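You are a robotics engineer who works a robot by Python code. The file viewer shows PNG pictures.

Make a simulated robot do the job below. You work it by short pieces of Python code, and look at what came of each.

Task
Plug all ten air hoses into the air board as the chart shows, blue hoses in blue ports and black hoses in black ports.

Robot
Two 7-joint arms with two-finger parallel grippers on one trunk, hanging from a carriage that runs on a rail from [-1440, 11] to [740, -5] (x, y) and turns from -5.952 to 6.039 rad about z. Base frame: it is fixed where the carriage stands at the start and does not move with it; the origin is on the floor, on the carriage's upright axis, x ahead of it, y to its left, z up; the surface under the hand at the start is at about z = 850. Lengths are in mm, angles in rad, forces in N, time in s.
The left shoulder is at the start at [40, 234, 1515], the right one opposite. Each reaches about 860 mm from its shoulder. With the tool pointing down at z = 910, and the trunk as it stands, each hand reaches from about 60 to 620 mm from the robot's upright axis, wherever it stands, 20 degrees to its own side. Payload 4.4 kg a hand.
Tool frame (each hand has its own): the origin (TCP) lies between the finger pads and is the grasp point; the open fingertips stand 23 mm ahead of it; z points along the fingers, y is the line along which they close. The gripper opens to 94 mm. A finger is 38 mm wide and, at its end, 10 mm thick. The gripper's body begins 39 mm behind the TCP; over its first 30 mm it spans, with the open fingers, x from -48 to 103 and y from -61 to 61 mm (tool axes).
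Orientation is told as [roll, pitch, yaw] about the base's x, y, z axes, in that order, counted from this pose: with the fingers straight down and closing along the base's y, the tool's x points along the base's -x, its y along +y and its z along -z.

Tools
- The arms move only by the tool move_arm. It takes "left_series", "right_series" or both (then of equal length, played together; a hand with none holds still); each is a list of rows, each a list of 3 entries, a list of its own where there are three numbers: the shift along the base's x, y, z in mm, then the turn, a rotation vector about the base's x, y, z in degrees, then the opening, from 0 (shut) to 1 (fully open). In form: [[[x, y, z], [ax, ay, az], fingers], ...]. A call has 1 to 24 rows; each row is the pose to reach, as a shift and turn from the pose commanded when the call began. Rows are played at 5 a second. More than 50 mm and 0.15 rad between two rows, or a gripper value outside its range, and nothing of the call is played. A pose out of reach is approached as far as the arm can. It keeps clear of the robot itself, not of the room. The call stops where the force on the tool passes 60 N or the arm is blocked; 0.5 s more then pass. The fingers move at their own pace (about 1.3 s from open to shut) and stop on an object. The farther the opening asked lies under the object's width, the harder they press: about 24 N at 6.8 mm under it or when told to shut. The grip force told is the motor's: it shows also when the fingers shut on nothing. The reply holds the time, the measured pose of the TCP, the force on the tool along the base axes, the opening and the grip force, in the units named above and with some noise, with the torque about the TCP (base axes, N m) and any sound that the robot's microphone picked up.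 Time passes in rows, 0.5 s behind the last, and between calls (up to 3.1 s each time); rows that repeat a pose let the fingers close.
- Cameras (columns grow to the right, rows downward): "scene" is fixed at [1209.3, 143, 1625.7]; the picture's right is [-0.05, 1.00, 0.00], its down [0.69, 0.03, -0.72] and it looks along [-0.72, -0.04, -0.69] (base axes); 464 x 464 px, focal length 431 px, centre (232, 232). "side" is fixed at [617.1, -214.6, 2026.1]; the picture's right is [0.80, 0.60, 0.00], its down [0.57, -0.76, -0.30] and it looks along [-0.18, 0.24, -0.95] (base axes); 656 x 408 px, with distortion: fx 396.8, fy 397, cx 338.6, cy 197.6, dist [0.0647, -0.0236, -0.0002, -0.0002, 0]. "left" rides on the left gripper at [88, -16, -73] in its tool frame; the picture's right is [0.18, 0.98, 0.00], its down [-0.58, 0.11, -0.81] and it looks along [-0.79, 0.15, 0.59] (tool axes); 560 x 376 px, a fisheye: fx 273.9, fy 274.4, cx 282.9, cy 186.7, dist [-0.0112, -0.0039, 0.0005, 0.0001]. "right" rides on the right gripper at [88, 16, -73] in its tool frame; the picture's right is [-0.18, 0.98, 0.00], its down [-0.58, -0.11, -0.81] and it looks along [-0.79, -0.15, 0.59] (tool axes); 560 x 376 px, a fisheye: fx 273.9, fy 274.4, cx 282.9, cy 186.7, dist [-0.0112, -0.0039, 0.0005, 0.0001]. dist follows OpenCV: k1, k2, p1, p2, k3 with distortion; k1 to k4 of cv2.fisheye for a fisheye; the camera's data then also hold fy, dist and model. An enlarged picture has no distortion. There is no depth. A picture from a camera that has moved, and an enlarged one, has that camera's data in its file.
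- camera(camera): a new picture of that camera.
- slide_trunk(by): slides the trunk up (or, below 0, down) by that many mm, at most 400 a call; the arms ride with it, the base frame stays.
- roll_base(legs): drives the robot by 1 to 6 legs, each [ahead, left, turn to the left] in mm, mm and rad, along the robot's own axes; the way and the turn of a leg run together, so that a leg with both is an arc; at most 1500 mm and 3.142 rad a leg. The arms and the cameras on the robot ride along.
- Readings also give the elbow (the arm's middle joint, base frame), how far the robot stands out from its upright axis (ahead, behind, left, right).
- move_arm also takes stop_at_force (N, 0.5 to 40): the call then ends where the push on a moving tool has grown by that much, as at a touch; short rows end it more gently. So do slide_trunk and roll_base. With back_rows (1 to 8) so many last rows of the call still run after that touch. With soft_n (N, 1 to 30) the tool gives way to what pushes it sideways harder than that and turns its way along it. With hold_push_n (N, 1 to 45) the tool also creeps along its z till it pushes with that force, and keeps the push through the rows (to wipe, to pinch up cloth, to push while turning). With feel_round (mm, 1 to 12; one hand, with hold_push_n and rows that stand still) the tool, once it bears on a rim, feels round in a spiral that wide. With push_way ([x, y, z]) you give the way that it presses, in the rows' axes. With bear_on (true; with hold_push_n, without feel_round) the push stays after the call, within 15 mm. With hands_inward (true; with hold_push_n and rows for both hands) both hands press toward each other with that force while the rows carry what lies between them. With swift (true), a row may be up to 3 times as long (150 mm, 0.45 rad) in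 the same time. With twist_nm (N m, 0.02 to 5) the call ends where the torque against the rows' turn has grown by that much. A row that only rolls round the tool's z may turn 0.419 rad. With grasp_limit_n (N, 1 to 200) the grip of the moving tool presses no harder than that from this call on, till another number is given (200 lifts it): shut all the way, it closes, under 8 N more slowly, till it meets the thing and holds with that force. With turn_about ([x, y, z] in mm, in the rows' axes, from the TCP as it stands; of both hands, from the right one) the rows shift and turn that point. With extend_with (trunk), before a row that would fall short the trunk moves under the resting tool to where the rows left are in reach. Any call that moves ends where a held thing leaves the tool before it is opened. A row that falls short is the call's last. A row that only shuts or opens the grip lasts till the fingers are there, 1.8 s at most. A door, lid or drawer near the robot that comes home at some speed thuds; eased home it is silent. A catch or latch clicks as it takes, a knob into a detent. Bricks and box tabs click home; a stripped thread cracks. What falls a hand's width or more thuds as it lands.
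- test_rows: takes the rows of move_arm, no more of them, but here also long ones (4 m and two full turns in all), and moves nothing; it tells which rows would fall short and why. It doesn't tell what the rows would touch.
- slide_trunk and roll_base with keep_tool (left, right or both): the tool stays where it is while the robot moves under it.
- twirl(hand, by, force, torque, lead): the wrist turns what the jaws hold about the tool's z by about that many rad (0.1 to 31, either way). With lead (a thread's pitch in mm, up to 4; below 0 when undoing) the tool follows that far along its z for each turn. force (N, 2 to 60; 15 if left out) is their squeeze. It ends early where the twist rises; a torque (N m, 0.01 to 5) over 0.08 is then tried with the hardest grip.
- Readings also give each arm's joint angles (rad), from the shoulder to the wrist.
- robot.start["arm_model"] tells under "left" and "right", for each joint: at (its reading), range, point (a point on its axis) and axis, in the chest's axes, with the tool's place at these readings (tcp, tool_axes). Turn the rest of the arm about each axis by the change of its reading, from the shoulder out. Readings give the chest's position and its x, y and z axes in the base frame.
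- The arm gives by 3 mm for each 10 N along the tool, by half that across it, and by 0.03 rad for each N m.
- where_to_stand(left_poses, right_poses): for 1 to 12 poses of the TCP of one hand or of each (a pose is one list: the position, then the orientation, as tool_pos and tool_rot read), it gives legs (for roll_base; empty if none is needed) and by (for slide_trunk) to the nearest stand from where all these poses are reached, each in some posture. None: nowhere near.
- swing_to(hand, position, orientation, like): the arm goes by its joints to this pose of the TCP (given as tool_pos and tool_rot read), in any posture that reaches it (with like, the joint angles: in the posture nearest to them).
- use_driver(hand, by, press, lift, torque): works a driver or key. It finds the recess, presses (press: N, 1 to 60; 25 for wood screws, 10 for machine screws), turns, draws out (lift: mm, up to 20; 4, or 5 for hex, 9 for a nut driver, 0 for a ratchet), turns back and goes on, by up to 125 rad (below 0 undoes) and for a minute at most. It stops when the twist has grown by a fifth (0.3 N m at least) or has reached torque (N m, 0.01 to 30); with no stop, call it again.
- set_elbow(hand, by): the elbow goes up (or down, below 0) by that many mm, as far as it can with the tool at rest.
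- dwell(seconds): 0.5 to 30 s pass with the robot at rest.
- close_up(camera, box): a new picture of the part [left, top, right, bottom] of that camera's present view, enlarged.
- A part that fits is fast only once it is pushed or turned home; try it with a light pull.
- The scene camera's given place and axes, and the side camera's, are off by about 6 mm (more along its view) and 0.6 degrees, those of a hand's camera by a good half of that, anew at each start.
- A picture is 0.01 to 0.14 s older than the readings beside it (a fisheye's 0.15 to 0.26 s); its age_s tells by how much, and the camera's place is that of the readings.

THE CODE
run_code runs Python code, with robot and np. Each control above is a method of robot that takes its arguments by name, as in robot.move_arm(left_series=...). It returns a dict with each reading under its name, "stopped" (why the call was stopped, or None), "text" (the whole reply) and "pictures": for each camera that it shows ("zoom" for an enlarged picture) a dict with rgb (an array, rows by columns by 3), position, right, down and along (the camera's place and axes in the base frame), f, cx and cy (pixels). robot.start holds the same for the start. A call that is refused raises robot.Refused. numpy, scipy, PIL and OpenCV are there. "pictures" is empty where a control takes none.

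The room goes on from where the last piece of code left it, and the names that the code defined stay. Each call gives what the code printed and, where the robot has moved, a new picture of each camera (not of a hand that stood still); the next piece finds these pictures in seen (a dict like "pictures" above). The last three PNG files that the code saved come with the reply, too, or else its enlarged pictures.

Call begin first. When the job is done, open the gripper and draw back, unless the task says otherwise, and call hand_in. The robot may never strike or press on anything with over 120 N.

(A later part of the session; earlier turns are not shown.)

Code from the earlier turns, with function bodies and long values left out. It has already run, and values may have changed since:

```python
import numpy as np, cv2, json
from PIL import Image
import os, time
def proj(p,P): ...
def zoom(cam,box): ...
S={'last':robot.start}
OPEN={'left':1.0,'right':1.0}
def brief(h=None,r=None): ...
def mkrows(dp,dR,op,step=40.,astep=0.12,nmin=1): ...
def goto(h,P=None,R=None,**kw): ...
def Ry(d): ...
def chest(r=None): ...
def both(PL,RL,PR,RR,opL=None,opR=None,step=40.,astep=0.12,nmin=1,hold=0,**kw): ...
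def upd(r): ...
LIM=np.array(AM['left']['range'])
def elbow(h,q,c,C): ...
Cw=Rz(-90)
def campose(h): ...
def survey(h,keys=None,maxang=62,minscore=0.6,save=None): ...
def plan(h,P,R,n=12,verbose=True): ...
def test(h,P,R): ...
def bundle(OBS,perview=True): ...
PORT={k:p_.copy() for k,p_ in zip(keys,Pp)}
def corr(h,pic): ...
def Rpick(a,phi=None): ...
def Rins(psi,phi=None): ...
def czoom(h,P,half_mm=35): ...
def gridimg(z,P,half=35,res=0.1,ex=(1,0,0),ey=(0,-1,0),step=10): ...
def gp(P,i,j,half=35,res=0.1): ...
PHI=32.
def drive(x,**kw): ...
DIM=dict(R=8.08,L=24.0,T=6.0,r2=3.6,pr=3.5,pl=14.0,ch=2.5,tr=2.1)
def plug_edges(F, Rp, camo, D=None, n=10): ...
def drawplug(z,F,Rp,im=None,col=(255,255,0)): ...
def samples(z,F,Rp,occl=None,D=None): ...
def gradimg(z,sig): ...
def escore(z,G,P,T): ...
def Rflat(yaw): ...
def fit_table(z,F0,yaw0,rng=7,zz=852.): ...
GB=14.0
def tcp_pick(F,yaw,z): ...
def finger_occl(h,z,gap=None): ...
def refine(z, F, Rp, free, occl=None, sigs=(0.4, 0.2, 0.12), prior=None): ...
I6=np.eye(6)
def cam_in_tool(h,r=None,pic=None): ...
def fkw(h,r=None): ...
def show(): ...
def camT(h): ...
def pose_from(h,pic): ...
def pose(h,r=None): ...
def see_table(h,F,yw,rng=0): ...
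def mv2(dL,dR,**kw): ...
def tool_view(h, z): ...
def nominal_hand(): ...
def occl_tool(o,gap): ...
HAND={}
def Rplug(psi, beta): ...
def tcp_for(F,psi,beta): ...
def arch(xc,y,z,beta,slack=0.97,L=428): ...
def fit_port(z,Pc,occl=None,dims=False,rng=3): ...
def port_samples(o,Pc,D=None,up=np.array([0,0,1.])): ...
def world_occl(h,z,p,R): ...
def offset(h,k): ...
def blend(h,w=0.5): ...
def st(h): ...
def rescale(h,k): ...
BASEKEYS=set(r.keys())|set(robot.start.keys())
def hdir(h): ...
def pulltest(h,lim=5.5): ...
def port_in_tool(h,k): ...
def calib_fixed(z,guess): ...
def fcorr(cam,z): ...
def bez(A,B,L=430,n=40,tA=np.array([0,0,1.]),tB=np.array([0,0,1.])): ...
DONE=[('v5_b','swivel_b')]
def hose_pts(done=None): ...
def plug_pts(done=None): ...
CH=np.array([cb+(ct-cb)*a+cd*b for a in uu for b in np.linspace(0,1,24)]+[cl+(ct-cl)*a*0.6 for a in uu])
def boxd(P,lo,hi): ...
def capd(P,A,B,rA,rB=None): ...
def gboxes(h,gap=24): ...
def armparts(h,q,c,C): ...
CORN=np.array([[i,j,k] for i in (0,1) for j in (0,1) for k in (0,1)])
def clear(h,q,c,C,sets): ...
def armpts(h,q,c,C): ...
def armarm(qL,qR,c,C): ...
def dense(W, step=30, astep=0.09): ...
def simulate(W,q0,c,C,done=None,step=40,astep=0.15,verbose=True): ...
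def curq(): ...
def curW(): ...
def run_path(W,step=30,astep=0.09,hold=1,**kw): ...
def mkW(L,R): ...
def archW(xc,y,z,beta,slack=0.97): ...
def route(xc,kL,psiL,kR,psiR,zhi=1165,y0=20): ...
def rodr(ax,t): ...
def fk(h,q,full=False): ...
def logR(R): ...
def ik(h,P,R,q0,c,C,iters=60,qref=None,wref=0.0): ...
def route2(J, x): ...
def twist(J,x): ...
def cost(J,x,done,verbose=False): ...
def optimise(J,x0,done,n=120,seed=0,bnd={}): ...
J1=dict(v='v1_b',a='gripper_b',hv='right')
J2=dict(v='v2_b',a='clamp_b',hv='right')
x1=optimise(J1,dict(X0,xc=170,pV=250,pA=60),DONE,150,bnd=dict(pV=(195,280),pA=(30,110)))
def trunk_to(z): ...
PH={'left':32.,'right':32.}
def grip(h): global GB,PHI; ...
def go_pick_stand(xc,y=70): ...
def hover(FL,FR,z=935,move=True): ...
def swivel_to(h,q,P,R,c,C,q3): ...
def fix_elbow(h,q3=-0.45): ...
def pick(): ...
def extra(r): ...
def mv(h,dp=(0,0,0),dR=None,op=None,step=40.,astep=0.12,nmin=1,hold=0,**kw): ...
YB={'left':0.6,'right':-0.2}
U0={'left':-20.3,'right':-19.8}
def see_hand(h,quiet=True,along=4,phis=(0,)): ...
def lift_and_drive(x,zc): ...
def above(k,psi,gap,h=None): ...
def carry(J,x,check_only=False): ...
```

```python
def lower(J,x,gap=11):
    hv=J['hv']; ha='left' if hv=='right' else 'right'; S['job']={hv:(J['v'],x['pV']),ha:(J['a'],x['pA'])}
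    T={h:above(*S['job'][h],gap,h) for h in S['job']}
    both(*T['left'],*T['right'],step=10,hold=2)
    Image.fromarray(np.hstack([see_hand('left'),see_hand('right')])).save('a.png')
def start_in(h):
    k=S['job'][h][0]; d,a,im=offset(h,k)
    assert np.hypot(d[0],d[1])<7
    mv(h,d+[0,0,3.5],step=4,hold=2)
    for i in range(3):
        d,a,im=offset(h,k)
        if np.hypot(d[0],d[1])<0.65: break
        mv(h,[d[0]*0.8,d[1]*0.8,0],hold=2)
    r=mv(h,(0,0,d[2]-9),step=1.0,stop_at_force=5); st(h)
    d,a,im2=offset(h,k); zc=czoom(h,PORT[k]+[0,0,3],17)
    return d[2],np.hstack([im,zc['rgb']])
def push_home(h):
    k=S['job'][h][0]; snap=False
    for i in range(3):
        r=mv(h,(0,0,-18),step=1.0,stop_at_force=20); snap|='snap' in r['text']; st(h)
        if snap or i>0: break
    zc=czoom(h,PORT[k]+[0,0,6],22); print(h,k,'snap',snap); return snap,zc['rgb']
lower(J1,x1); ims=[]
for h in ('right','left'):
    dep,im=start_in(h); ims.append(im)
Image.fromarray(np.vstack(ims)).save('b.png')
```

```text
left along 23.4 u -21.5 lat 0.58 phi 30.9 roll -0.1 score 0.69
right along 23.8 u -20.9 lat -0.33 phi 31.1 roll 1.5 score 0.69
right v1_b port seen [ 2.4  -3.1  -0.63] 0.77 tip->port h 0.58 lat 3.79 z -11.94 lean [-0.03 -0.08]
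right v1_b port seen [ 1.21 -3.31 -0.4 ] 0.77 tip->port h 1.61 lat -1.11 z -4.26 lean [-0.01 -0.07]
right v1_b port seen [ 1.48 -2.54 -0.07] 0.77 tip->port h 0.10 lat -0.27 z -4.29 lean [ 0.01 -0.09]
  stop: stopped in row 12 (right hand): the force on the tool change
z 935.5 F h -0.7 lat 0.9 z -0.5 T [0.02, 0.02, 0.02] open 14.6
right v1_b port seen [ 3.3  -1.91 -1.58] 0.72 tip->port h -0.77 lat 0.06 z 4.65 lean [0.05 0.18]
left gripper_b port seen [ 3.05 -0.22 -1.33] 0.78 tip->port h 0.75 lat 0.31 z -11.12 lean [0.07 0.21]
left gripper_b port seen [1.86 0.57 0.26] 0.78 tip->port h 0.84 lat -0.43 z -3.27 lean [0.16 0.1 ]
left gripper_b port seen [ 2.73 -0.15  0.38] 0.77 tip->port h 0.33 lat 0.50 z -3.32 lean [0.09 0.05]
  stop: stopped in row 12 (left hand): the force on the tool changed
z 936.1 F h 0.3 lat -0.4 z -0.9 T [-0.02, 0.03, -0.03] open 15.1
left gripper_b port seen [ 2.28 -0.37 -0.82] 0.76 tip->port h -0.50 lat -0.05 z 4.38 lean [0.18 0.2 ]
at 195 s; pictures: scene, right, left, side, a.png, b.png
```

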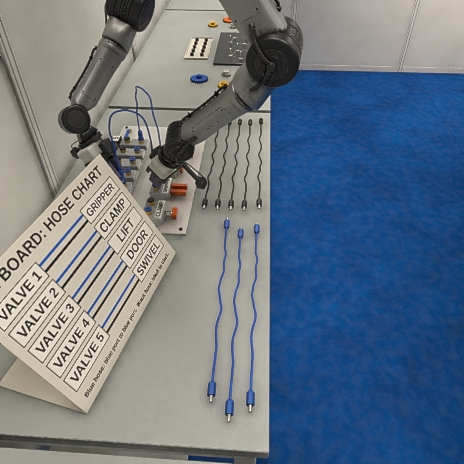

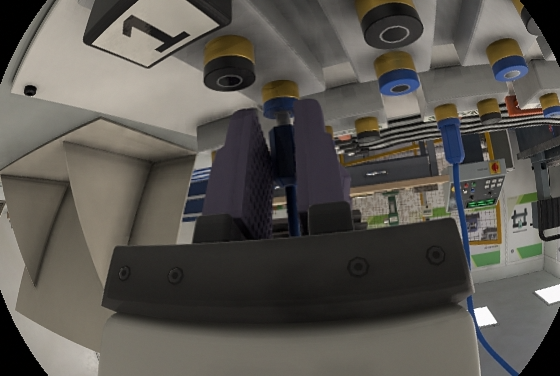

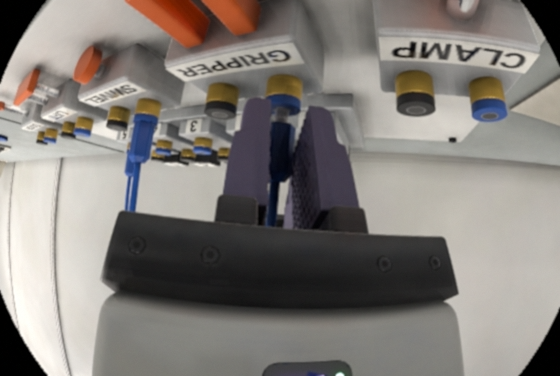

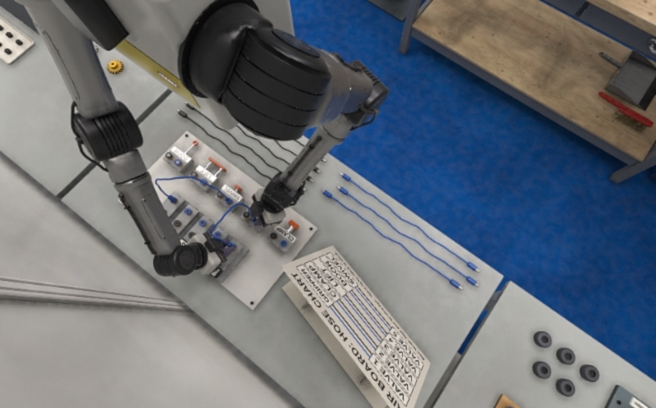

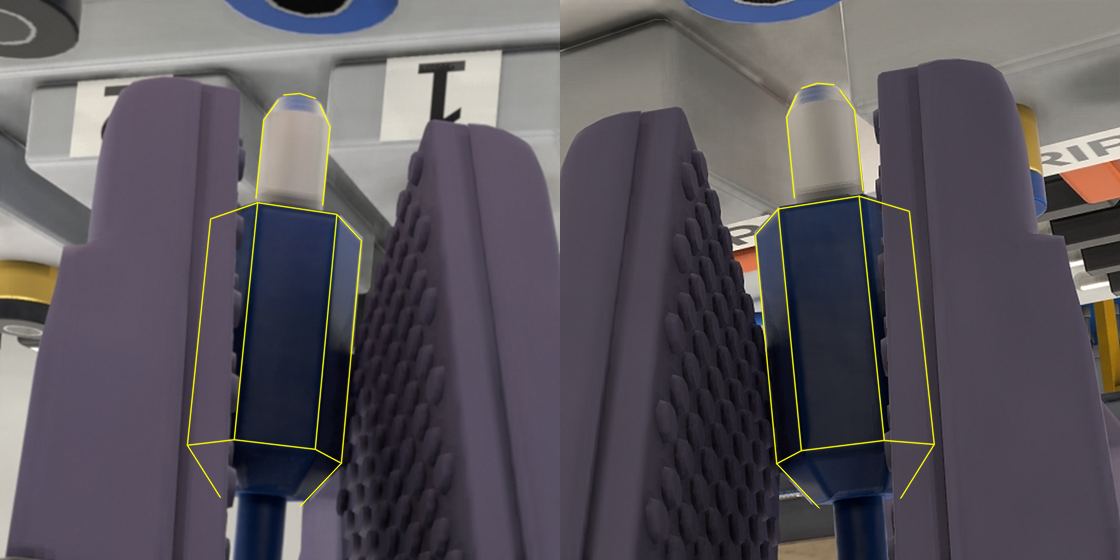

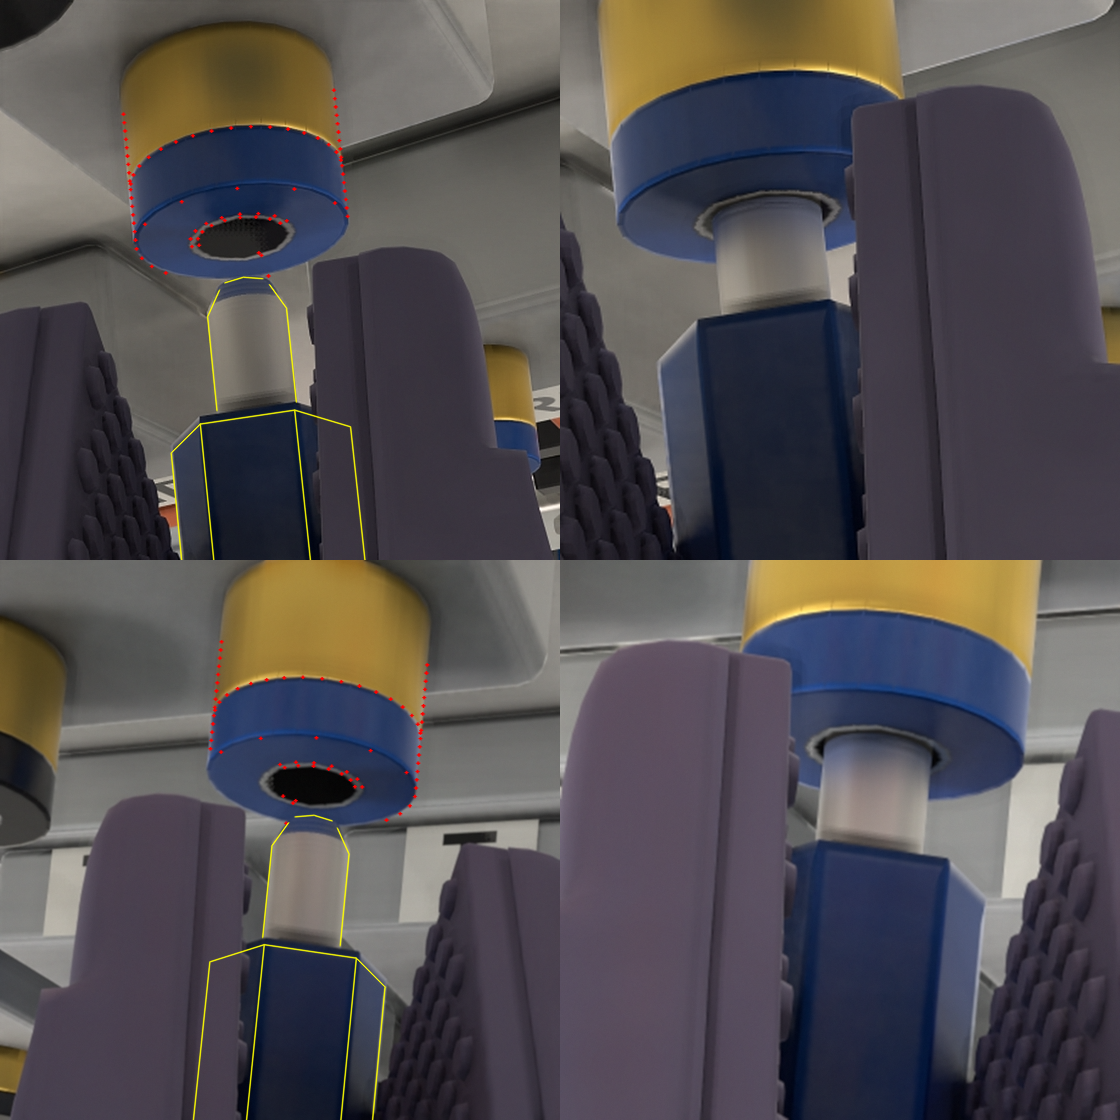

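```python
ims=[]
for h in ('right','left'):
    snap,im=push_home(h); pulltest(h); ims.append(czoom(h,PORT[S['job'][h][0]]+[0,0,6],22)['rgb'])
Image.fromarray(np.hstack(ims)).save('b.png')
```

```text
>> right hand out of reach, approached as far as the arm can: row 15 (row 15: the arm would meet the robot's body; short by 3.0 mm and 0.0 rad)
  >> heard: snap
z 926.6 F h -1.2 lat -3.6 z 11.1 T [0.26, -0.01, 0.07] open 14.6
right v1_b snap True
right pull -7.26 rise 2.3 cmd 4.4
  >> right hand out of reach, approached as far as the arm can: row 4 (row 4: the arm would meet the robot's body; short by 4.0 mm and 0.0 rad)
Traceback (most recent call last):
  File "code60", line 4, in <module>
    snap,im=push_home(h); pulltest(h); ims.append(czoom(h,PORT[S['job'][h][0]]+[0,0,6],22)['rgb'])
                          ~~~~~~~~^^^
  File "code48", line 9, in pulltest
    r=mv(h,(0,0,-tot-3),hold=2,step=2); f=r[h+'_mean force'][2]
                                          ~^^^^^^^^^^^^^^^^^
KeyError: 'right_mean force'
at 202 s; pictures: scene, right, side, 660_zoom.png
```

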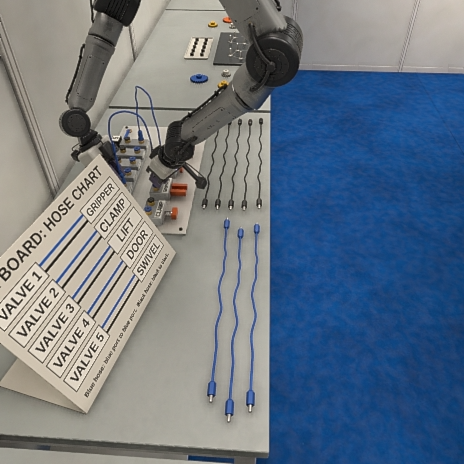

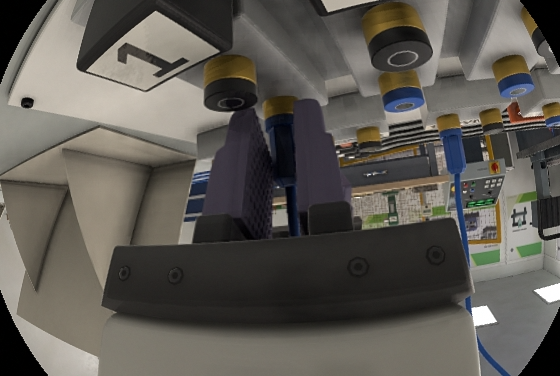

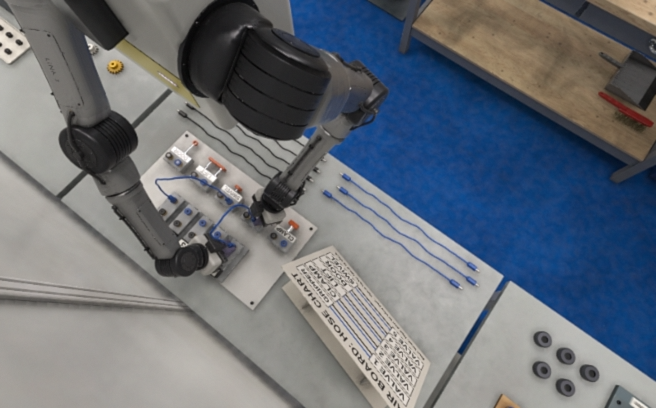

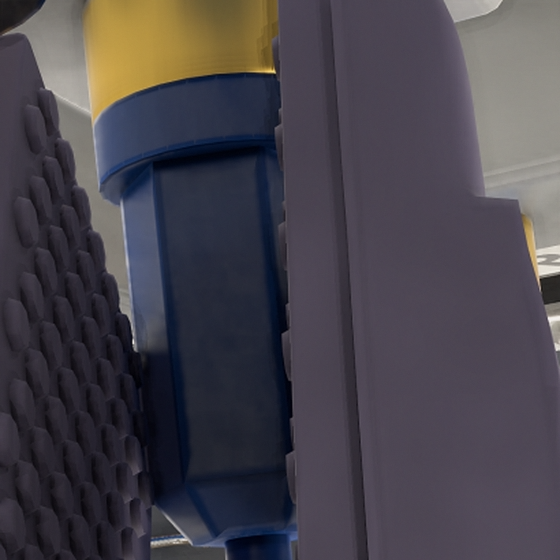

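```python
r=upd(robot.dwell(seconds=0.6)); brief(); print(r['chest position']); st('right'); st('left')
Image.fromarray(czoom('right',PORT['v1_b']+[0,0,6],22)['rgb']).save('a.png')
print(robot.test_rows(right_series=[[[0,0,-4],[0,0,0],0]])['text'])
```

```text
left t 203.0 pos [273.6, -113.6, 935.9] rot [0.002, -0.553, -2.097] F [0.8, -0.1, 0.2] T [-0.04, -0.01, 0.01] open 15.1 gf 24.1 
   q [-0.689, -0.044, -0.197, 1.499, 0.199, -0.318, -0.602] elb [380.2, 169.0, 1314.6] stop None
right t 203.0 pos [247.1, -247.8, 927.1] rot [0.003, -0.567, 1.292] F [-1.4, 1.6, 6.4] T [0.21, -0.01, 0.05] open 14.6 gf 23.9 
   q [0.543, -0.223, -1.836, 0.476, 1.592, -0.997, -2.187] elb [41.9, -217.9, 1312.1] stop None
[169.5, -0.6, 1623.1]
z 927.4 F h -1.2 lat -1.8 z 6.4 T [0.21, -0.01, 0.05] open 14.6
z 936.1 F h 0.3 lat -0.7 z 0.2 T [-0.04, -0.01, 0.01] open 15.1
right hand would fall short: row 1 (row 1: the arm would meet the robot's body; short by 4.0 mm and 0.0 rad; the last pose is in reach with the trunk moved by -100.0 mm; with extend_with the robot looks for a place from which the rows are in reach)
at 203 s; pictures: scene, side, a.png
```

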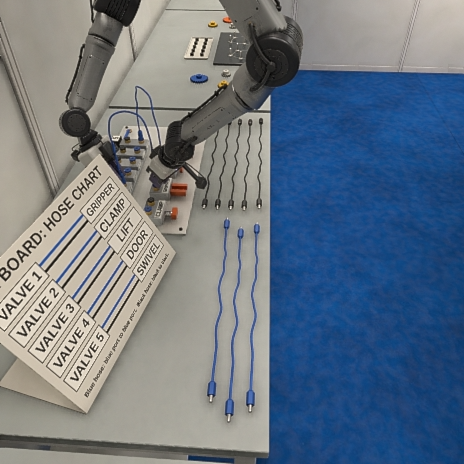

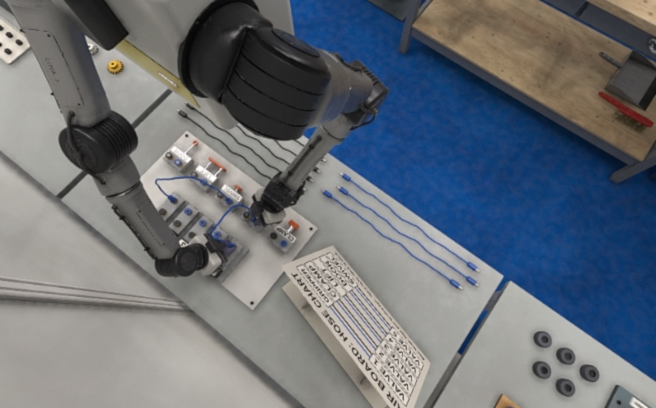

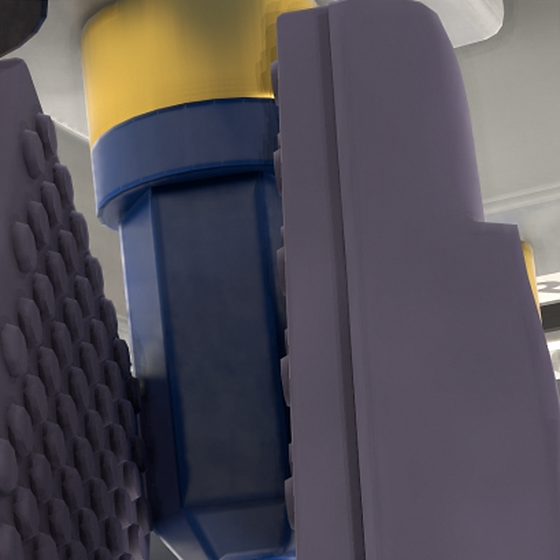

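```python
def fz(h,r): return r.get(h+'_mean force',r[h+'_ft_force'])[2]
def pulltest(h,lim=5.5):
    z0=pose(h)[0][2]; tot=0
    for dz in (2,1.2,1.2,1.2,1.2,1.2):
        r=mv(h,(0,0,dz),hold=3,step=3); tot+=dz
        if fz(h,r)<-lim: break
    print(h,'pull',fz(h,r),'rise',round(pose(h)[0][2]-z0,1),'cmd',tot)
    ok=fz(h,r)<-lim
    r=mv(h,(0,0,-tot-4),hold=2,step=2); f=fz(h,r)
    r=mv(h,(0,0,max(0,(f-1)*0.3)),hold=2); print('   repress',f,'rest',r[h+'_ft_force'])
    return ok
snap,im=push_home('left'); pulltest('left')
mv('right',(0,0,1.5),hold=2)
r=both(None,None,None,None,opL=0.24,opR=0.24,hold=4); brief()
Image.fromarray(np.hstack([port_in_tool('left','gripper_b'),port_in_tool('right','v1_b')])).save('a.png')
```

```text
>> heard: snap
  stop: stopped in row 18 (left hand): the force on the tool changed
z 927.4 F h -1.5 lat -1.1 z -0.7 T [-0.06, 0.02, 0.02] open 15.1
left gripper_b snap True
left pull -7.07 rise 0.5 cmd 2
   repress 14.13 rest [0.1, 0.7, 2.3]
left t 212.2 pos [271.9, -114.0, 927.2] rot [0.0, -0.557, -2.094] F [0.0, 0.7, 0.8] T [0.02, -0.01, -0.04] open 22.6 gf 0.0 
   q [-0.667, -0.035, -0.208, 1.452, 0.208, -0.29, -0.595] elb [384.4, 165.7, 1311.9] stop None
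right t 212.2 pos [247.2, -247.5, 927.3] rot [0.004, -0.558, 1.288] F [0.4, 0.5, 0.0] T [0.02, -0.01, 0.0] open 22.9 gf 0.1 
   q [0.546, -0.213, -1.841, 0.501, 1.58, -0.988, -2.164] elb [43.1, -221.4, 1310.5] stop None
left port in tool [-7.52  1.04 32.63] from table [-6.63 -0.45 31.17] HAND [-5.17  0.44 30.03] 0.85
right port in tool [-5.81 -0.51 32.76] from table [-5.51  2.62 30.52] HAND [-4.53 -0.19 30.11] 0.8
at 212 s; pictures: scene, right, left, side, a.png
```

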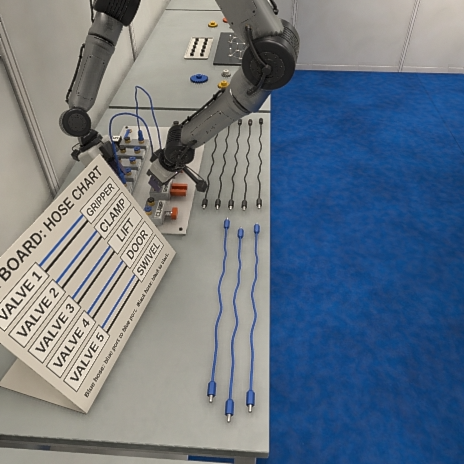

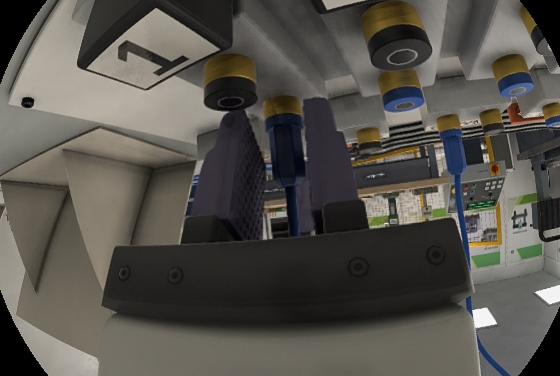

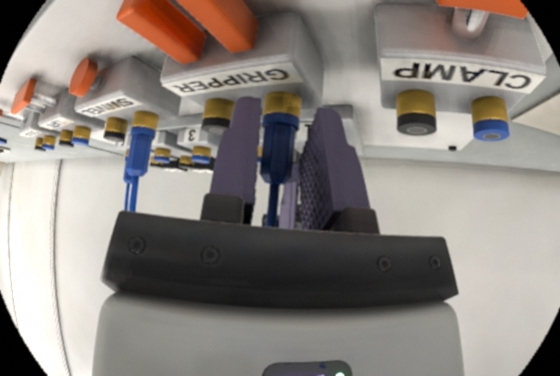

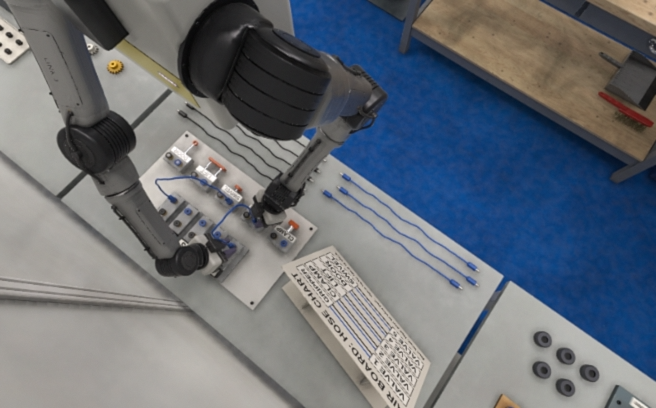

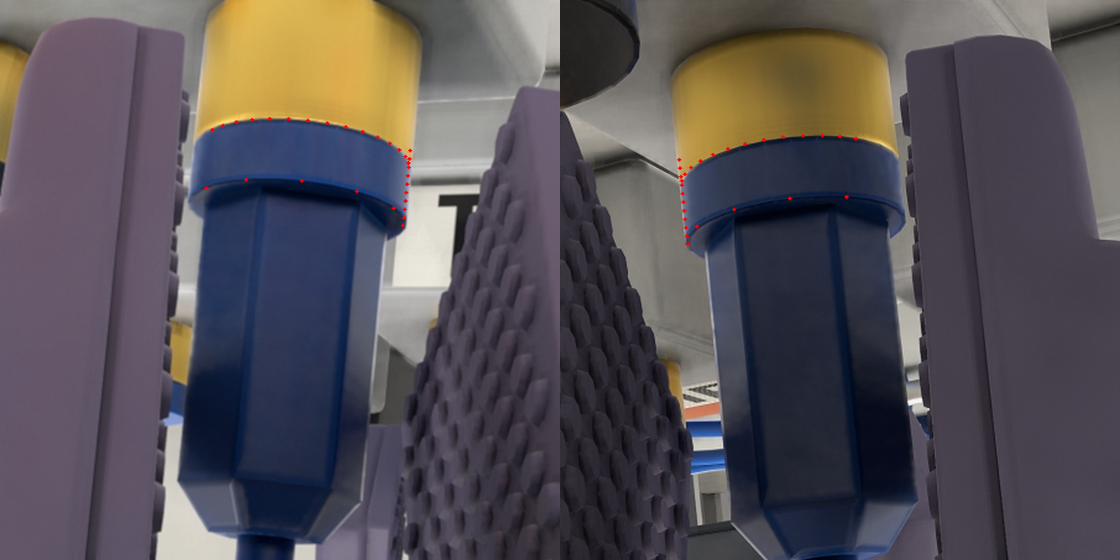

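```python
DONE.append(('v1_b','gripper_b'))
def simulate(W,q0,c,C,done=None,step=40,astep=0.15,verbose=True,skip=0):
    sets={'hose':hose_pts(done),'plug':plug_pts(done),'chart':CH}; q=dict(q0); worst={}
    path=dense(W,step,astep)
    def note(k,v,info):
        if k not in worst or v<worst[k][0]: worst[k]=(round(float(v),2),info)
    for i,s in enumerate(path):
        for h in s:
            q[h],e=ik(h,*s[h],q[h],c,C,iters=12); note('ikerr',-e,(h,i)); m=np.minimum(q[h]-LIM[:,0],LIM[:,1]-q[h]); note('joint',m.min(),(h,i,int(m.argmin())+1)); note('q2',q[h][1],(h,i))
            for k,(d,part) in clear(h,q[h],c,C,sets).items():
                if i>=skip or k not in('hose','plug'): note(k,d,(h,i,part))
            p,R,caps=armparts(h,q[h],c,C); b=gboxes(h)['cam']; note('self',capd(p+(np.array(b[0])+CORN*(np.array(b[1])-np.array(b[0])))@R.T,*caps['fore']).min(),(h,i))
        note('arms',armarm(q['left'],q['right'],c,C),i)
    if verbose: print(len(path),worst); print('   q',q['left'],q['right'])
    return worst,q
def retreatW(J,y):
    c,C=chest(); xc=c[0]; hv=J['hv']; psi0={'left':0.,'right':180.}; sg={'left':1,'right':-1}; W=[S['cw']]; job=S['job']
    hd={h:np.array([np.cos(np.radians(job[h][1])),np.sin(np.radians(job[h][1])),0]) for h in job}; o={h:(y['oV'] if h==hv else y['oA']) for h in job}
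    W.append({h:(W[0][h][0]+hd[h]*min(o[h],14)+[0,0,22],W[0][h][1]) for h in job})
    W.append({h:(W[0][h][0]+hd[h]*o[h]+[0,0,80],W[0][h][1]) for h in job})
    zz={h:(y['zV'] if h==hv else y['zA']) for h in job}
    end={h:np.r_[PORT[job[h][0]][:2]+hd[h][:2]*o[h],zz[h]] for h in job}
    W.append({h:tcp_for(end[h],job[h][1],y['beta'] if h==hv else 90) for h in job})
    st_={h:np.array([xc+sg[h]*y['half'],y['y1'],zz[h]]) for h in job}
    W.append({h:tcp_for(0.5*(st_[h]+end[h])+([y['mx'],0,0] if h==hv else [0,0,0]),psi0[h]+y['mid']*(job[h][1]-psi0[h]),y['beta']) for h in job})
    W.append({h:tcp_for(st_[h],psi0[h],y['beta']) for h in job})
    W.append({h:tcp_for((xc+sg[h]*210,50,c[2]-590),psi0[h],45) for h in job})
    return W
pen=lambda v,t,s: max(0,(t-v)/s)**2
def basecost(w,hose=25):
    return pen(w['ikerr'][0],-1,2)+pen(w['joint'][0],0.12,0.05)+pen(w['q2'][0],-0.1,0.04)+pen(w['hose'][0],hose,10)+pen(w['plug'][0],10,4)+pen(w['chart'][0],45,10)+pen(w['wall'][0],25,7)+pen(w['self'][0],15,8)+pen(w['arms'][0],40,12)
def search(f,x0,B,n=120,seed=0,tmax=80):
    rng=np.random.default_rng(seed); x=dict(x0); c=f(x); t0=time.time()
    for i in range(n):
        if c<0.3 or time.time()-t0>tmax: break
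        y=dict(x)
        for k in rng.choice(list(B),size=rng.integers(1,4),replace=False):
            lo,hi=B[k]; y[k]=float(np.clip(y[k]+rng.normal()*(hi-lo)*rng.choice([0.08,0.25]),lo,hi))
        c2=f(y)
        if c2<c: x,c=y,c2
    print({k:round(v,1) for k,v in x.items()},'cost',round(c,2)); return x
def plan_retreat(J,x,n=100):
    S['cw']=curW(); q0=curq(); c,C=chest()
    def f(y):
        w,q=simulate(retreatW(J,y),q0,c,C,step=45,astep=0.2,verbose=False,skip=2); return basecost(w,22)
    y=search(f,dict(oV=25,oA=35,zV=1170,zA=1090,half=150,y1=-20,mx=0,mid=0.5,beta=85),dict(oV=(4,50),oA=(20,80),zV=(1050,1200),zA=(1010,1190),half=(110,230),y1=(-70,30),mx=(-120,120),mid=(0.1,0.9),beta=(60,90)),n)
    S['RW']=retreatW(J,y); return simulate(S['RW'],q0,c,C,skip=2)[0]
w=plan_retreat(J1,x1)
```

```text
{'oV': 24.3, 'oA': 25.5, 'zV': 1109.2, 'zA': 1014.8, 'half': 110.0, 'y1': -14.8, 'mx': 3.1, 'mid': 0.5, 'beta': 85.8} cost 1.07
22 {'ikerr': (-0.39, ('right', 0)), 'joint': (0.12, ('left', 21, 1)), 'q2': (-0.14, ('right', 0)), 'chart': (108.9, ('left', 0, 'body')), 'wall': (23.75, ('right', 2, 'brk')), 'self': (29.79, ('right', 21)), 'arms': (102.42, 0), 'hose': (19.0, ('right', 12, 'fing')), 'plug': (69.57, ('right', 2, 'fing'))}
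   q [-1.03  0.33 -0.47  2.06 -0.48 -1.18 -0.8 ] [-0.04  0.77 -1.8   2.07 -0.15 -1.54  0.2 ]
at 212 s; pictures: none, as the robot has not moved
```

```python
def plan_retreat(J,x,n=100,zmin=1160,oV=(4,50)):
    S['cw']=curW(); q0=curq(); c,C=chest()
    def f(y):
        w,q=simulate(retreatW(J,y),q0,c,C,step=45,astep=0.2,verbose=False,skip=2); return basecost(w,22)
    y=search(f,dict(oV=min(22,oV[1]),oA=35,zV=zmin+5,zA=1070,half=150,y1=-20,mx=0,mid=0.5,beta=85),dict(oV=oV,oA=(25,80),zV=(zmin,1200),zA=(1010,1190),half=(110,230),y1=(-70,30),mx=(-120,120),mid=(0.1,0.9),beta=(60,90)),n)
    S['RW']=retreatW(J,y); w=simulate(S['RW'],q0,c,C,skip=2)[0]
    return w['ikerr'][0]>-1.5 and w['chart'][0]>20 and w['wall'][0]>5 and w['self'][0]>-5 and w['arms'][0]>15 and w['plug'][0]>0
if plan_retreat(J1,x1):
    run_path(S['RW'][:3],step=10); run_path(S['RW'][2:],step=30); brief()
    a=zoom('scene',[80,60,230,220]); b=zoom('side',[110,120,330,320])
```

```text
{'oV': 23.1, 'oA': 25.0, 'zV': 1160.0, 'zA': 1059.3, 'half': 158.0, 'y1': -24.6, 'mx': 44.9, 'mid': 0.6, 'beta': 90.0} cost 4.45
24 {'ikerr': (-0.5, ('left', 3)), 'joint': (0.07, ('right', 16, 4)), 'q2': (-0.14, ('right', 0)), 'chart': (102.68, ('left', 16, 'body')), 'wall': (13.58, ('right', 7, 'elbow')), 'self': (29.75, ('right', 23)), 'arms': (102.42, 0), 'hose': (19.0, ('right', 2, 'fing')), 'plug': (68.95, ('right', 2, 'fing'))}
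   q [-1.03  0.35 -0.49  2.06 -0.47 -1.19 -0.79] [-0.04  0.77 -1.79  2.07 -0.15 -1.54  0.19]
left t 221.8 pos [381.0, 50.2, 1064.6] rot [-0.002, 0.23, 3.135] F [-0.3, 0.2, -0.6] T [0.0, 0.02, -0.02] open 22.6 gf 0.0 
   q [-1.025, 0.354, -0.489, 2.059, -0.471, -1.192, -0.785] elb [524.6, 244.4, 1414.4] stop None
right t 221.8 pos [-40.9, 48.1, 1068.2] rot [-0.002, 0.223, 0.004] F [0.4, 0.2, -0.2] T [0.03, -0.01, -0.01] open 22.9 gf 0.1 
   q [-0.084, 0.778, -1.738, 2.075, -0.173, -1.538, 0.155] elb [-304.3, -7.6, 1336.8] stop None
at 222 s; pictures: scene, right, left, side, 700_zoom.png, 701_zoom.png
```

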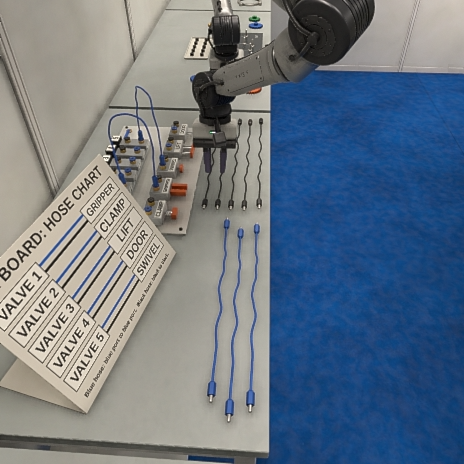

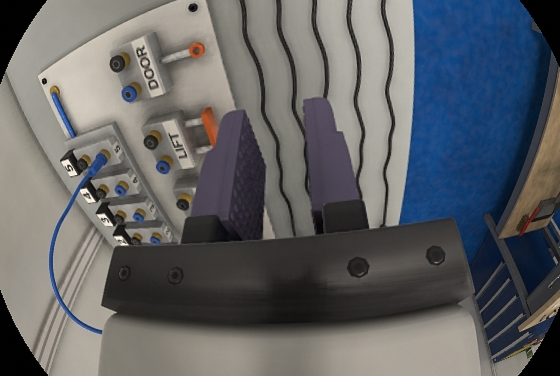

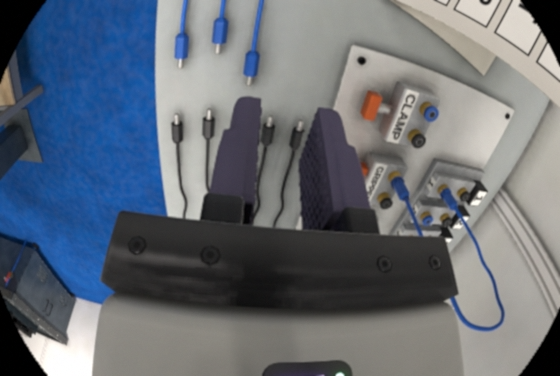

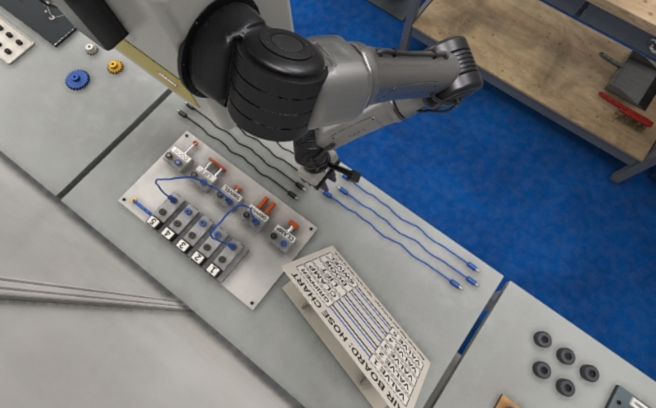

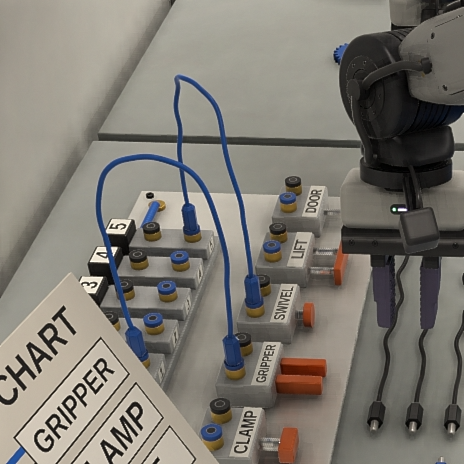

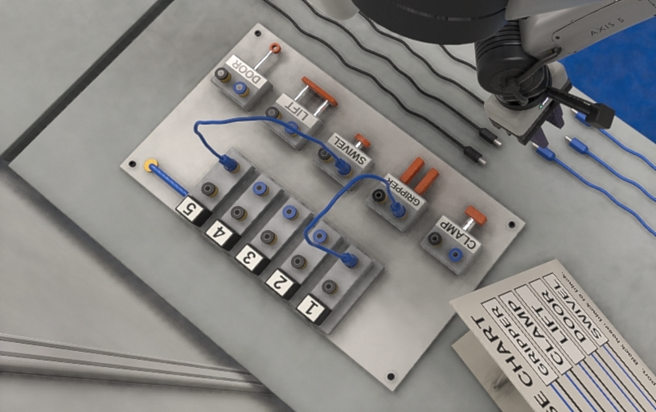

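```python
def fix_elbow(h,q3=-0.45,verbose=False):
    for it in range(3):
        c,C=chest(); q=curq()[h]
        if abs(q[2]-q3)<0.1: return
        P,R=fkw(h); qs=[q]
        for t in np.linspace(q[2],q3,8)[1:]: qs.append(swivel_to(h,qs[-1],P,R,c,C,t))
        zz=np.array([elbow(h,x,c,C)[2] for x in qs]); d=np.diff(zz)
        if verbose: print(zz)
        if not(np.all(d>0) or np.all(d<0)):
            print('not monotonic',zz); 
            pts=[fk(h,q+(qs[-1]-q)*t)[0] for t in np.linspace(0,1,9)]; print('swing deviation',np.round(np.array(pts)@C.T+c-P)[[2,4,6]])
            return qs[-1]
        dz=zz[-1]-zz[0]
        r=upd(robot.set_elbow(hand=h,by=float(np.sign(dz)*max(5,abs(dz))))); print(h,'elbow by',round(dz,1),'->',r[h+'_joint angles'])
qq=fix_elbow('right',verbose=True)
Q45={'left':np.array([-1.03,0.33,-0.47,2.055,-0.47,-1.18,-0.82]),'right':np.array([-1.03,0.33,-0.47,2.055,-0.47,-1.18,-0.82])}
def route2(J,x):
    xc=x['xc']; hv=J['hv']; ha='left' if hv=='right' else 'right'; psi0={'left':0.,'right':180.}; sg={'left':1,'right':-1}
    def T(h,F,psi,beta): grip(h); return tcp_for(F,psi,beta)
    W=[archW(xc,45,1000+x['zc']-1594,45)]
    st_={h:np.array([xc+sg[h]*x['half'],x['y1'],x['zV'] if h==hv else x['zA']]) for h in psi0}
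    W.append({h:T(h,(xc+sg[h]*(0.5*x['half']+90),20,1030+0.4*(st_[h][2]-1030)),psi0[h],70) for h in psi0})
    W.append({h:T(h,st_[h],psi0[h],90) for h in psi0})
    key={hv:J['v'],ha:J['a']}; psi={hv:x['pV'],ha:x['pA']}
    end={hv:np.r_[PORT[J['v']][:2],x['zV']],ha:np.r_[PORT[J['a']][:2]+x['oA']*np.array([np.cos(np.radians(x['pA'])),np.sin(np.radians(x['pA']))]),x['zA']]}
    W.append({h:T(h,0.5*(st_[h]+end[h])+([x['mx'],0,0] if h==hv else [0,x['my'],0]),psi0[h]+(x['mid'] if h==hv else x['midA'])*(psi[h]-psi0[h]),90) for h in psi0})
    W.append({h:T(h,end[h],psi[h],90) for h in psi0})
    W.append({h:above(key[h],psi[h],45,h) for h in psi0})
    W.append({h:above(key[h],psi[h],-20,h) for h in psi0})
    return W
def optimise(J,x0,bnd,n=200,done=None,tmax=100,seed=0,hose=25,zmin=1150):
    done=list(DONE if done is None else done)
    B=dict(xc=(-150,420),zc=(1520,1630),half=(95,145),y1=(-60,20),zV=(zmin,1195),zA=(1020,1190),mid=(0.1,0.9),midA=(0.1,0.9),mx=(-100,100),my=(-20,80),oA=(0,80)); B.update(bnd)
    def f(x,verbose=False):
        W=route2(J,x); w,q=simulate(W,Q45,np.array([x['xc'],0,x['zc']]),Cw,done,step=45,astep=0.2,verbose=verbose)
        sep=max(np.linalg.norm(a['left'][0]-a['right'][0]) for a in W[2:])
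        return basecost(w,hose)+(twist(J,x)/70)**2+pen(-sep,-345,15)+pen(q['left'][3],0.7,0.15)+pen(q['right'][3],0.7,0.15)+((x['zV']-x['zA'])/150)**2+(x['mx']/100)**2+(x['oA']/100)**2
    x=search(f,x0,B,n,seed,tmax); print('twist',round(twist(J,x))); f(x,True); return x
X0=dict(xc=200,zc=1615,half=130,y1=-40,zV=1160,zA=1090,pV=240,pA=60,mid=0.4,midA=0.4,mx=0,my=0,oA=10)
x2=optimise(J2,dict(X0,xc=215,pV=235,pA=92),dict(pV=(195,280),pA=(60,115)),260)
```

```text
[1337.36 1345.22 1353.79 1363.36 1374.29 1386.86 1401.55 1418.26]
right elbow by 80.9 -> [-1.04, 0.321, -0.45, 2.077, -0.461, -1.176, -0.86]
{'xc': 134.1, 'zc': 1630.0, 'half': 145.0, 'y1': -60.0, 'zV': 1150.0, 'zA': 1103.3, 'pV': 241.7, 'pA': 82.1, 'mid': 0.6, 'midA': 0.5, 'mx': -5.0, 'my': -20.0, 'oA': 0.0} cost 2.81
twist 86
21 {'ikerr': (-0.19, ('right', 20)), 'joint': (0.12, ('left', 13, 1)), 'q2': (-0.1, ('right', 20)), 'hose': (24.06, ('right', 20, 'fore')), 'plug': (31.43, ('right', 20, 'fing')), 'chart': (34.1, ('left', 19, 'body')), 'wall': (58.92, ('right', 13, 'brk')), 'self': (58.0, ('right', 10)), 'arms': (148.53, 20)}
   q [-0.68  0.03 -0.02  1.43  0.35 -0.2  -0.43] [ 0.28 -0.1  -1.02  0.68  0.84 -1.13 -2.1 ]
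at 224 s; pictures: scene, side
```

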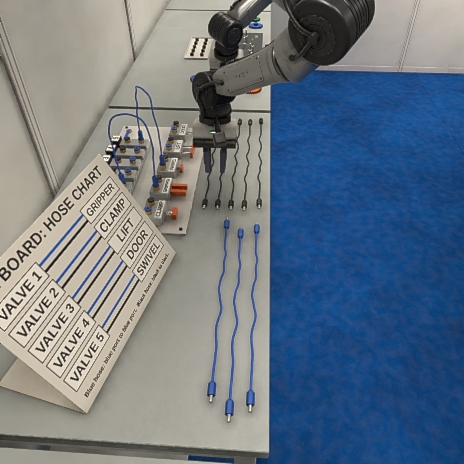

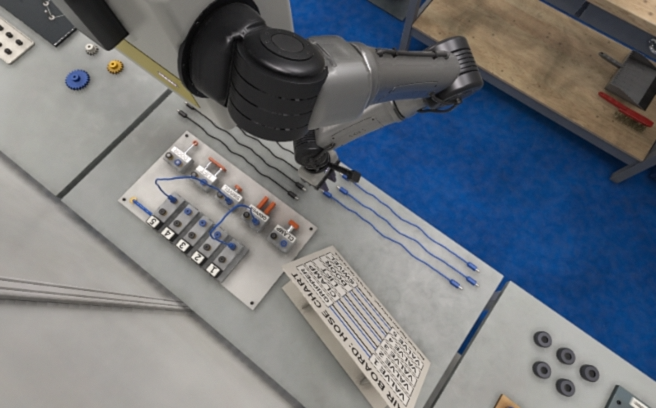

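```python
def go_pick_stand(xc,y=70,zc=1590):
    c,C=chest(); RL=Rpick((1,0,0),PH['left']); RR=Rpick((-1,0,0),PH['right'])
    fix_elbow('left'); fix_elbow('right')
    W=[curW(),mkW((np.array([c[0]+235,y,c[2]-605]),RL),(np.array([c[0]-235,y,c[2]-605]),RR))]
    w,q=simulate(W,curq(),c,C); assert w['self'][0]>-5 and w['hose'][0]>15
    OPEN['left']=OPEN['right']=0.4
    assert run_path(W,step=40,astep=0.12)
    trunk_to(zc); drive(xc)
go_pick_stand(595)
hover((836,77.5),(355.6,72)); brief()
```

```text
6 {'ikerr': (-0.02, ('right', 4)), 'joint': (0.13, ('right', 0, 1)), 'q2': (0.04, ('right', 5)), 'hose': (158.96, ('left', 5, 'wrist')), 'plug': (194.21, ('left', 5, 'body')), 'chart': (152.94, ('left', 5, 'fing')), 'wall': (334.74, ('left', 0, 'upper')), 'self': (25.82, ('left', 5)), 'arms': (92.5, 5)}
   q [-0.85  0.07 -0.48  1.53 -1.14 -1.59 -0.56] [-0.86  0.04 -0.44  1.54 -1.19 -1.54 -0.59]
chest [593.7, -3.2, 1589.4] [596.3, -5.1, -1.582] None
left plug [837.17  76.07 856.  ] 1.0 0.64
right plug [356.71  72.45 856.  ] -179.4 0.56
left t 231.2 pos [804.3, 76.7, 937.9] rot [0.008, 1.013, -3.132] F [0.0, 0.1, -0.1] T [0.0, 0.01, 0.02] open 37.8 gf 0.1 
   q [-0.74, -0.005, -0.499, 1.271, -1.157, -1.548, -0.426] elb [815.2, 185.2, 1296.4] stop None
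right t 231.2 pos [383.6, 72.3, 936.7] rot [-0.007, 1.014, 0.001] F [-0.4, 0.6, -0.3] T [0.01, -0.01, -0.02] open 37.7 gf 0.1 
   q [-0.749, -0.026, -0.459, 1.276, -1.208, -1.515, -0.457] elb [386.0, 189.1, 1295.2] stop None
at 231 s; pictures: scene, right, left, side, a.png
```

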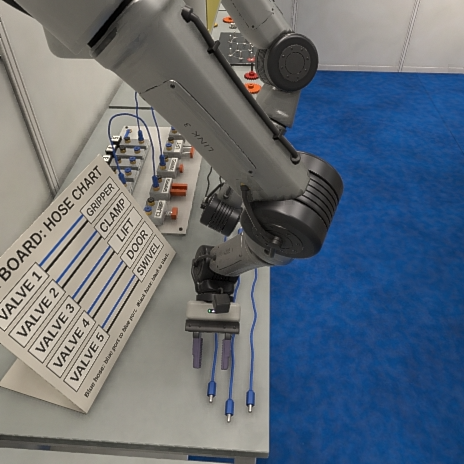

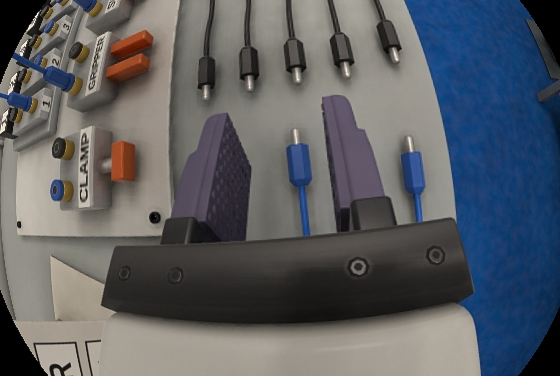

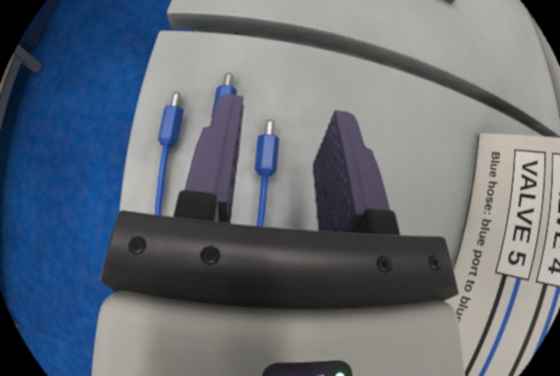

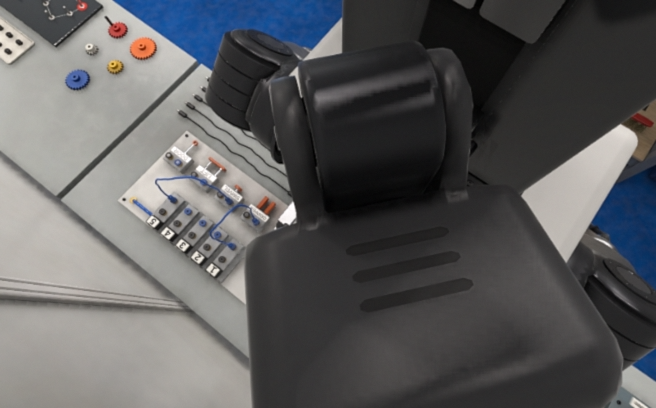

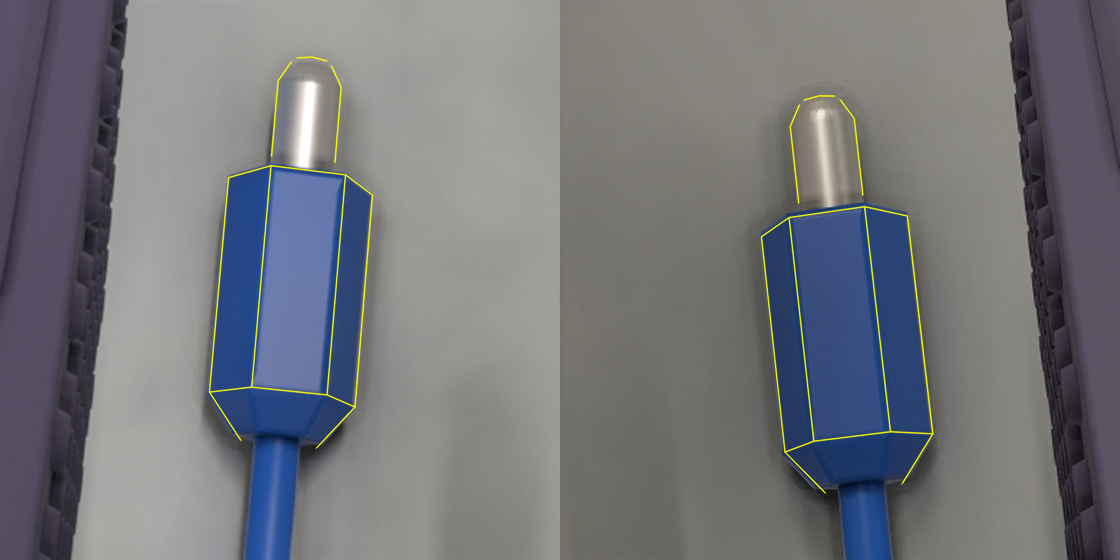

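```python
pick()
r=S['last']; assert 13<r['left_opening']<16.5 and 13<r['right_opening']<16.5
lift_and_drive(x2['xc'],x2['zc'])
def carry(J,x,check_only=False):
    trunk_to(x['zc']); c,C=chest(); W=route2(J,dict(x,xc=c[0])); W=[curW()]+W[1:]
    w,q=simulate(W,curq(),c,C)
    ok=w['ikerr'][0]>-1.5 and w['chart'][0]>20 and w['wall'][0]>8 and w['self'][0]>-5 and w['arms'][0]>15 and w['plug'][0]>0 and w['q2'][0]>-0.18
    if check_only or not ok: print('not run',ok); return False
    S['W']=W; ok=run_path(W[:-1],step=22,astep=0.07); brief(); return ok
carry(J2,x2)
```

```text
left plug [838.2   75.06 856.  ] 0.8 0.63
right plug [357.27  71.08 856.  ] -179.2 0.62
left plug [838.49  74.9  856.  ] 1.0 0.64
right plug [356.42  72.06 856.  ] 179.8 0.61
  stop: stopped in row 6 (left hand): the force on the tool changed 
z 877.9 F h -0.1 lat -0.1 z -0.7 T [-0.03, -0.04, 0.02] open 24.8
  stop: stopped in row 6 (right hand): the force on the tool changed
z 877.9 F h 0.2 lat 0.4 z 0.4 T [0.02, 0.01, -0.02] open 24.6
left t 240.3 pos [813.1, 74.2, 877.7] rot [-0.006, 1.012, -3.133] F [0.1, 0.3, 0.1] T [0.03, -0.01, 0.01] open 14.6 gf 24.3 
   q [-0.578, -0.049, -0.473, 0.927, -1.131, -1.447, -0.279] elb [798.0, 134.5, 1260.4] stop None
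right t 240.3 pos [378.2, 73.2, 878.2] rot [-0.007, 1.007, -0.011] F [-0.3, -0.2, -0.4] T [-0.02, -0.06, 0.01] open 14.7 gf 24.0 
   q [-0.585, -0.066, -0.438, 0.932, -1.189, -1.421, -0.297] elb [397.3, 139.5, 1264.6] stop None
left along 24.4 u -22.7 lat 1.06 phi 32.7 roll -2.0 score 0.74
right along 23.3 u -22.3 lat -0.67 phi 32.1 roll 1.5 score 0.58
14.6 14.7
{'left': array([-1.03,  0.33, -0.48,  2.07, -0.48, -1.19, -0.81]), 'right': array([-1.05,  0.29, -0.43,  2.07, -0.48, -1.18, -0.88])} 14.6 14.7
chest [140.5, -1.1, 1589.2] [147.3, -0.7, -1.581] None
24 {'ikerr': (-0.15, ('right', 23)), 'joint': (0.1, ('right', 0, 1)), 'q2': (-0.09, ('right', 23)), 'hose': (20.15, ('right', 23, 'fore')), 'plug': (31.43, ('right', 23, 'fing')), 'chart': (34.09, ('left', 22, 'body')), 'wall': (58.89, ('right', 16, 'brk')), 'self': (57.88, ('right', 12)), 'arms': (148.56, 23)}
   q [-0.69  0.02 -0.01  1.44  0.32 -0.21 -0.41] [ 0.26 -0.09 -1.    0.72  0.81 -1.16 -2.1 ]
left t 259.1 pos [367.0, -113.4, 988.7] rot [-0.003, -0.555, -1.708] F [1.0, 0.4, -0.7] T [0.02, -0.01, 0.01] open 14.6 gf 24.1 
   q [-0.817, -0.014, 0.026, 1.728, 0.257, -0.372, -0.367] elb [374.6, 206.1, 1353.7] stop None
right t 259.1 pos [185.6, -241.3, 987.5] rot [0.002, -0.558, 1.078] F [0.0, 0.2, 0.3] T [0.0, -0.02, 0.03] open 14.7 gf 24.0 
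   q [0.241, 0.063, -1.077, 1.136, 0.831, -1.328, -1.864] elb [-91.9, -144.0, 1270.6] stop None
at 259 s; pictures: scene, right, left, side, a.png
```

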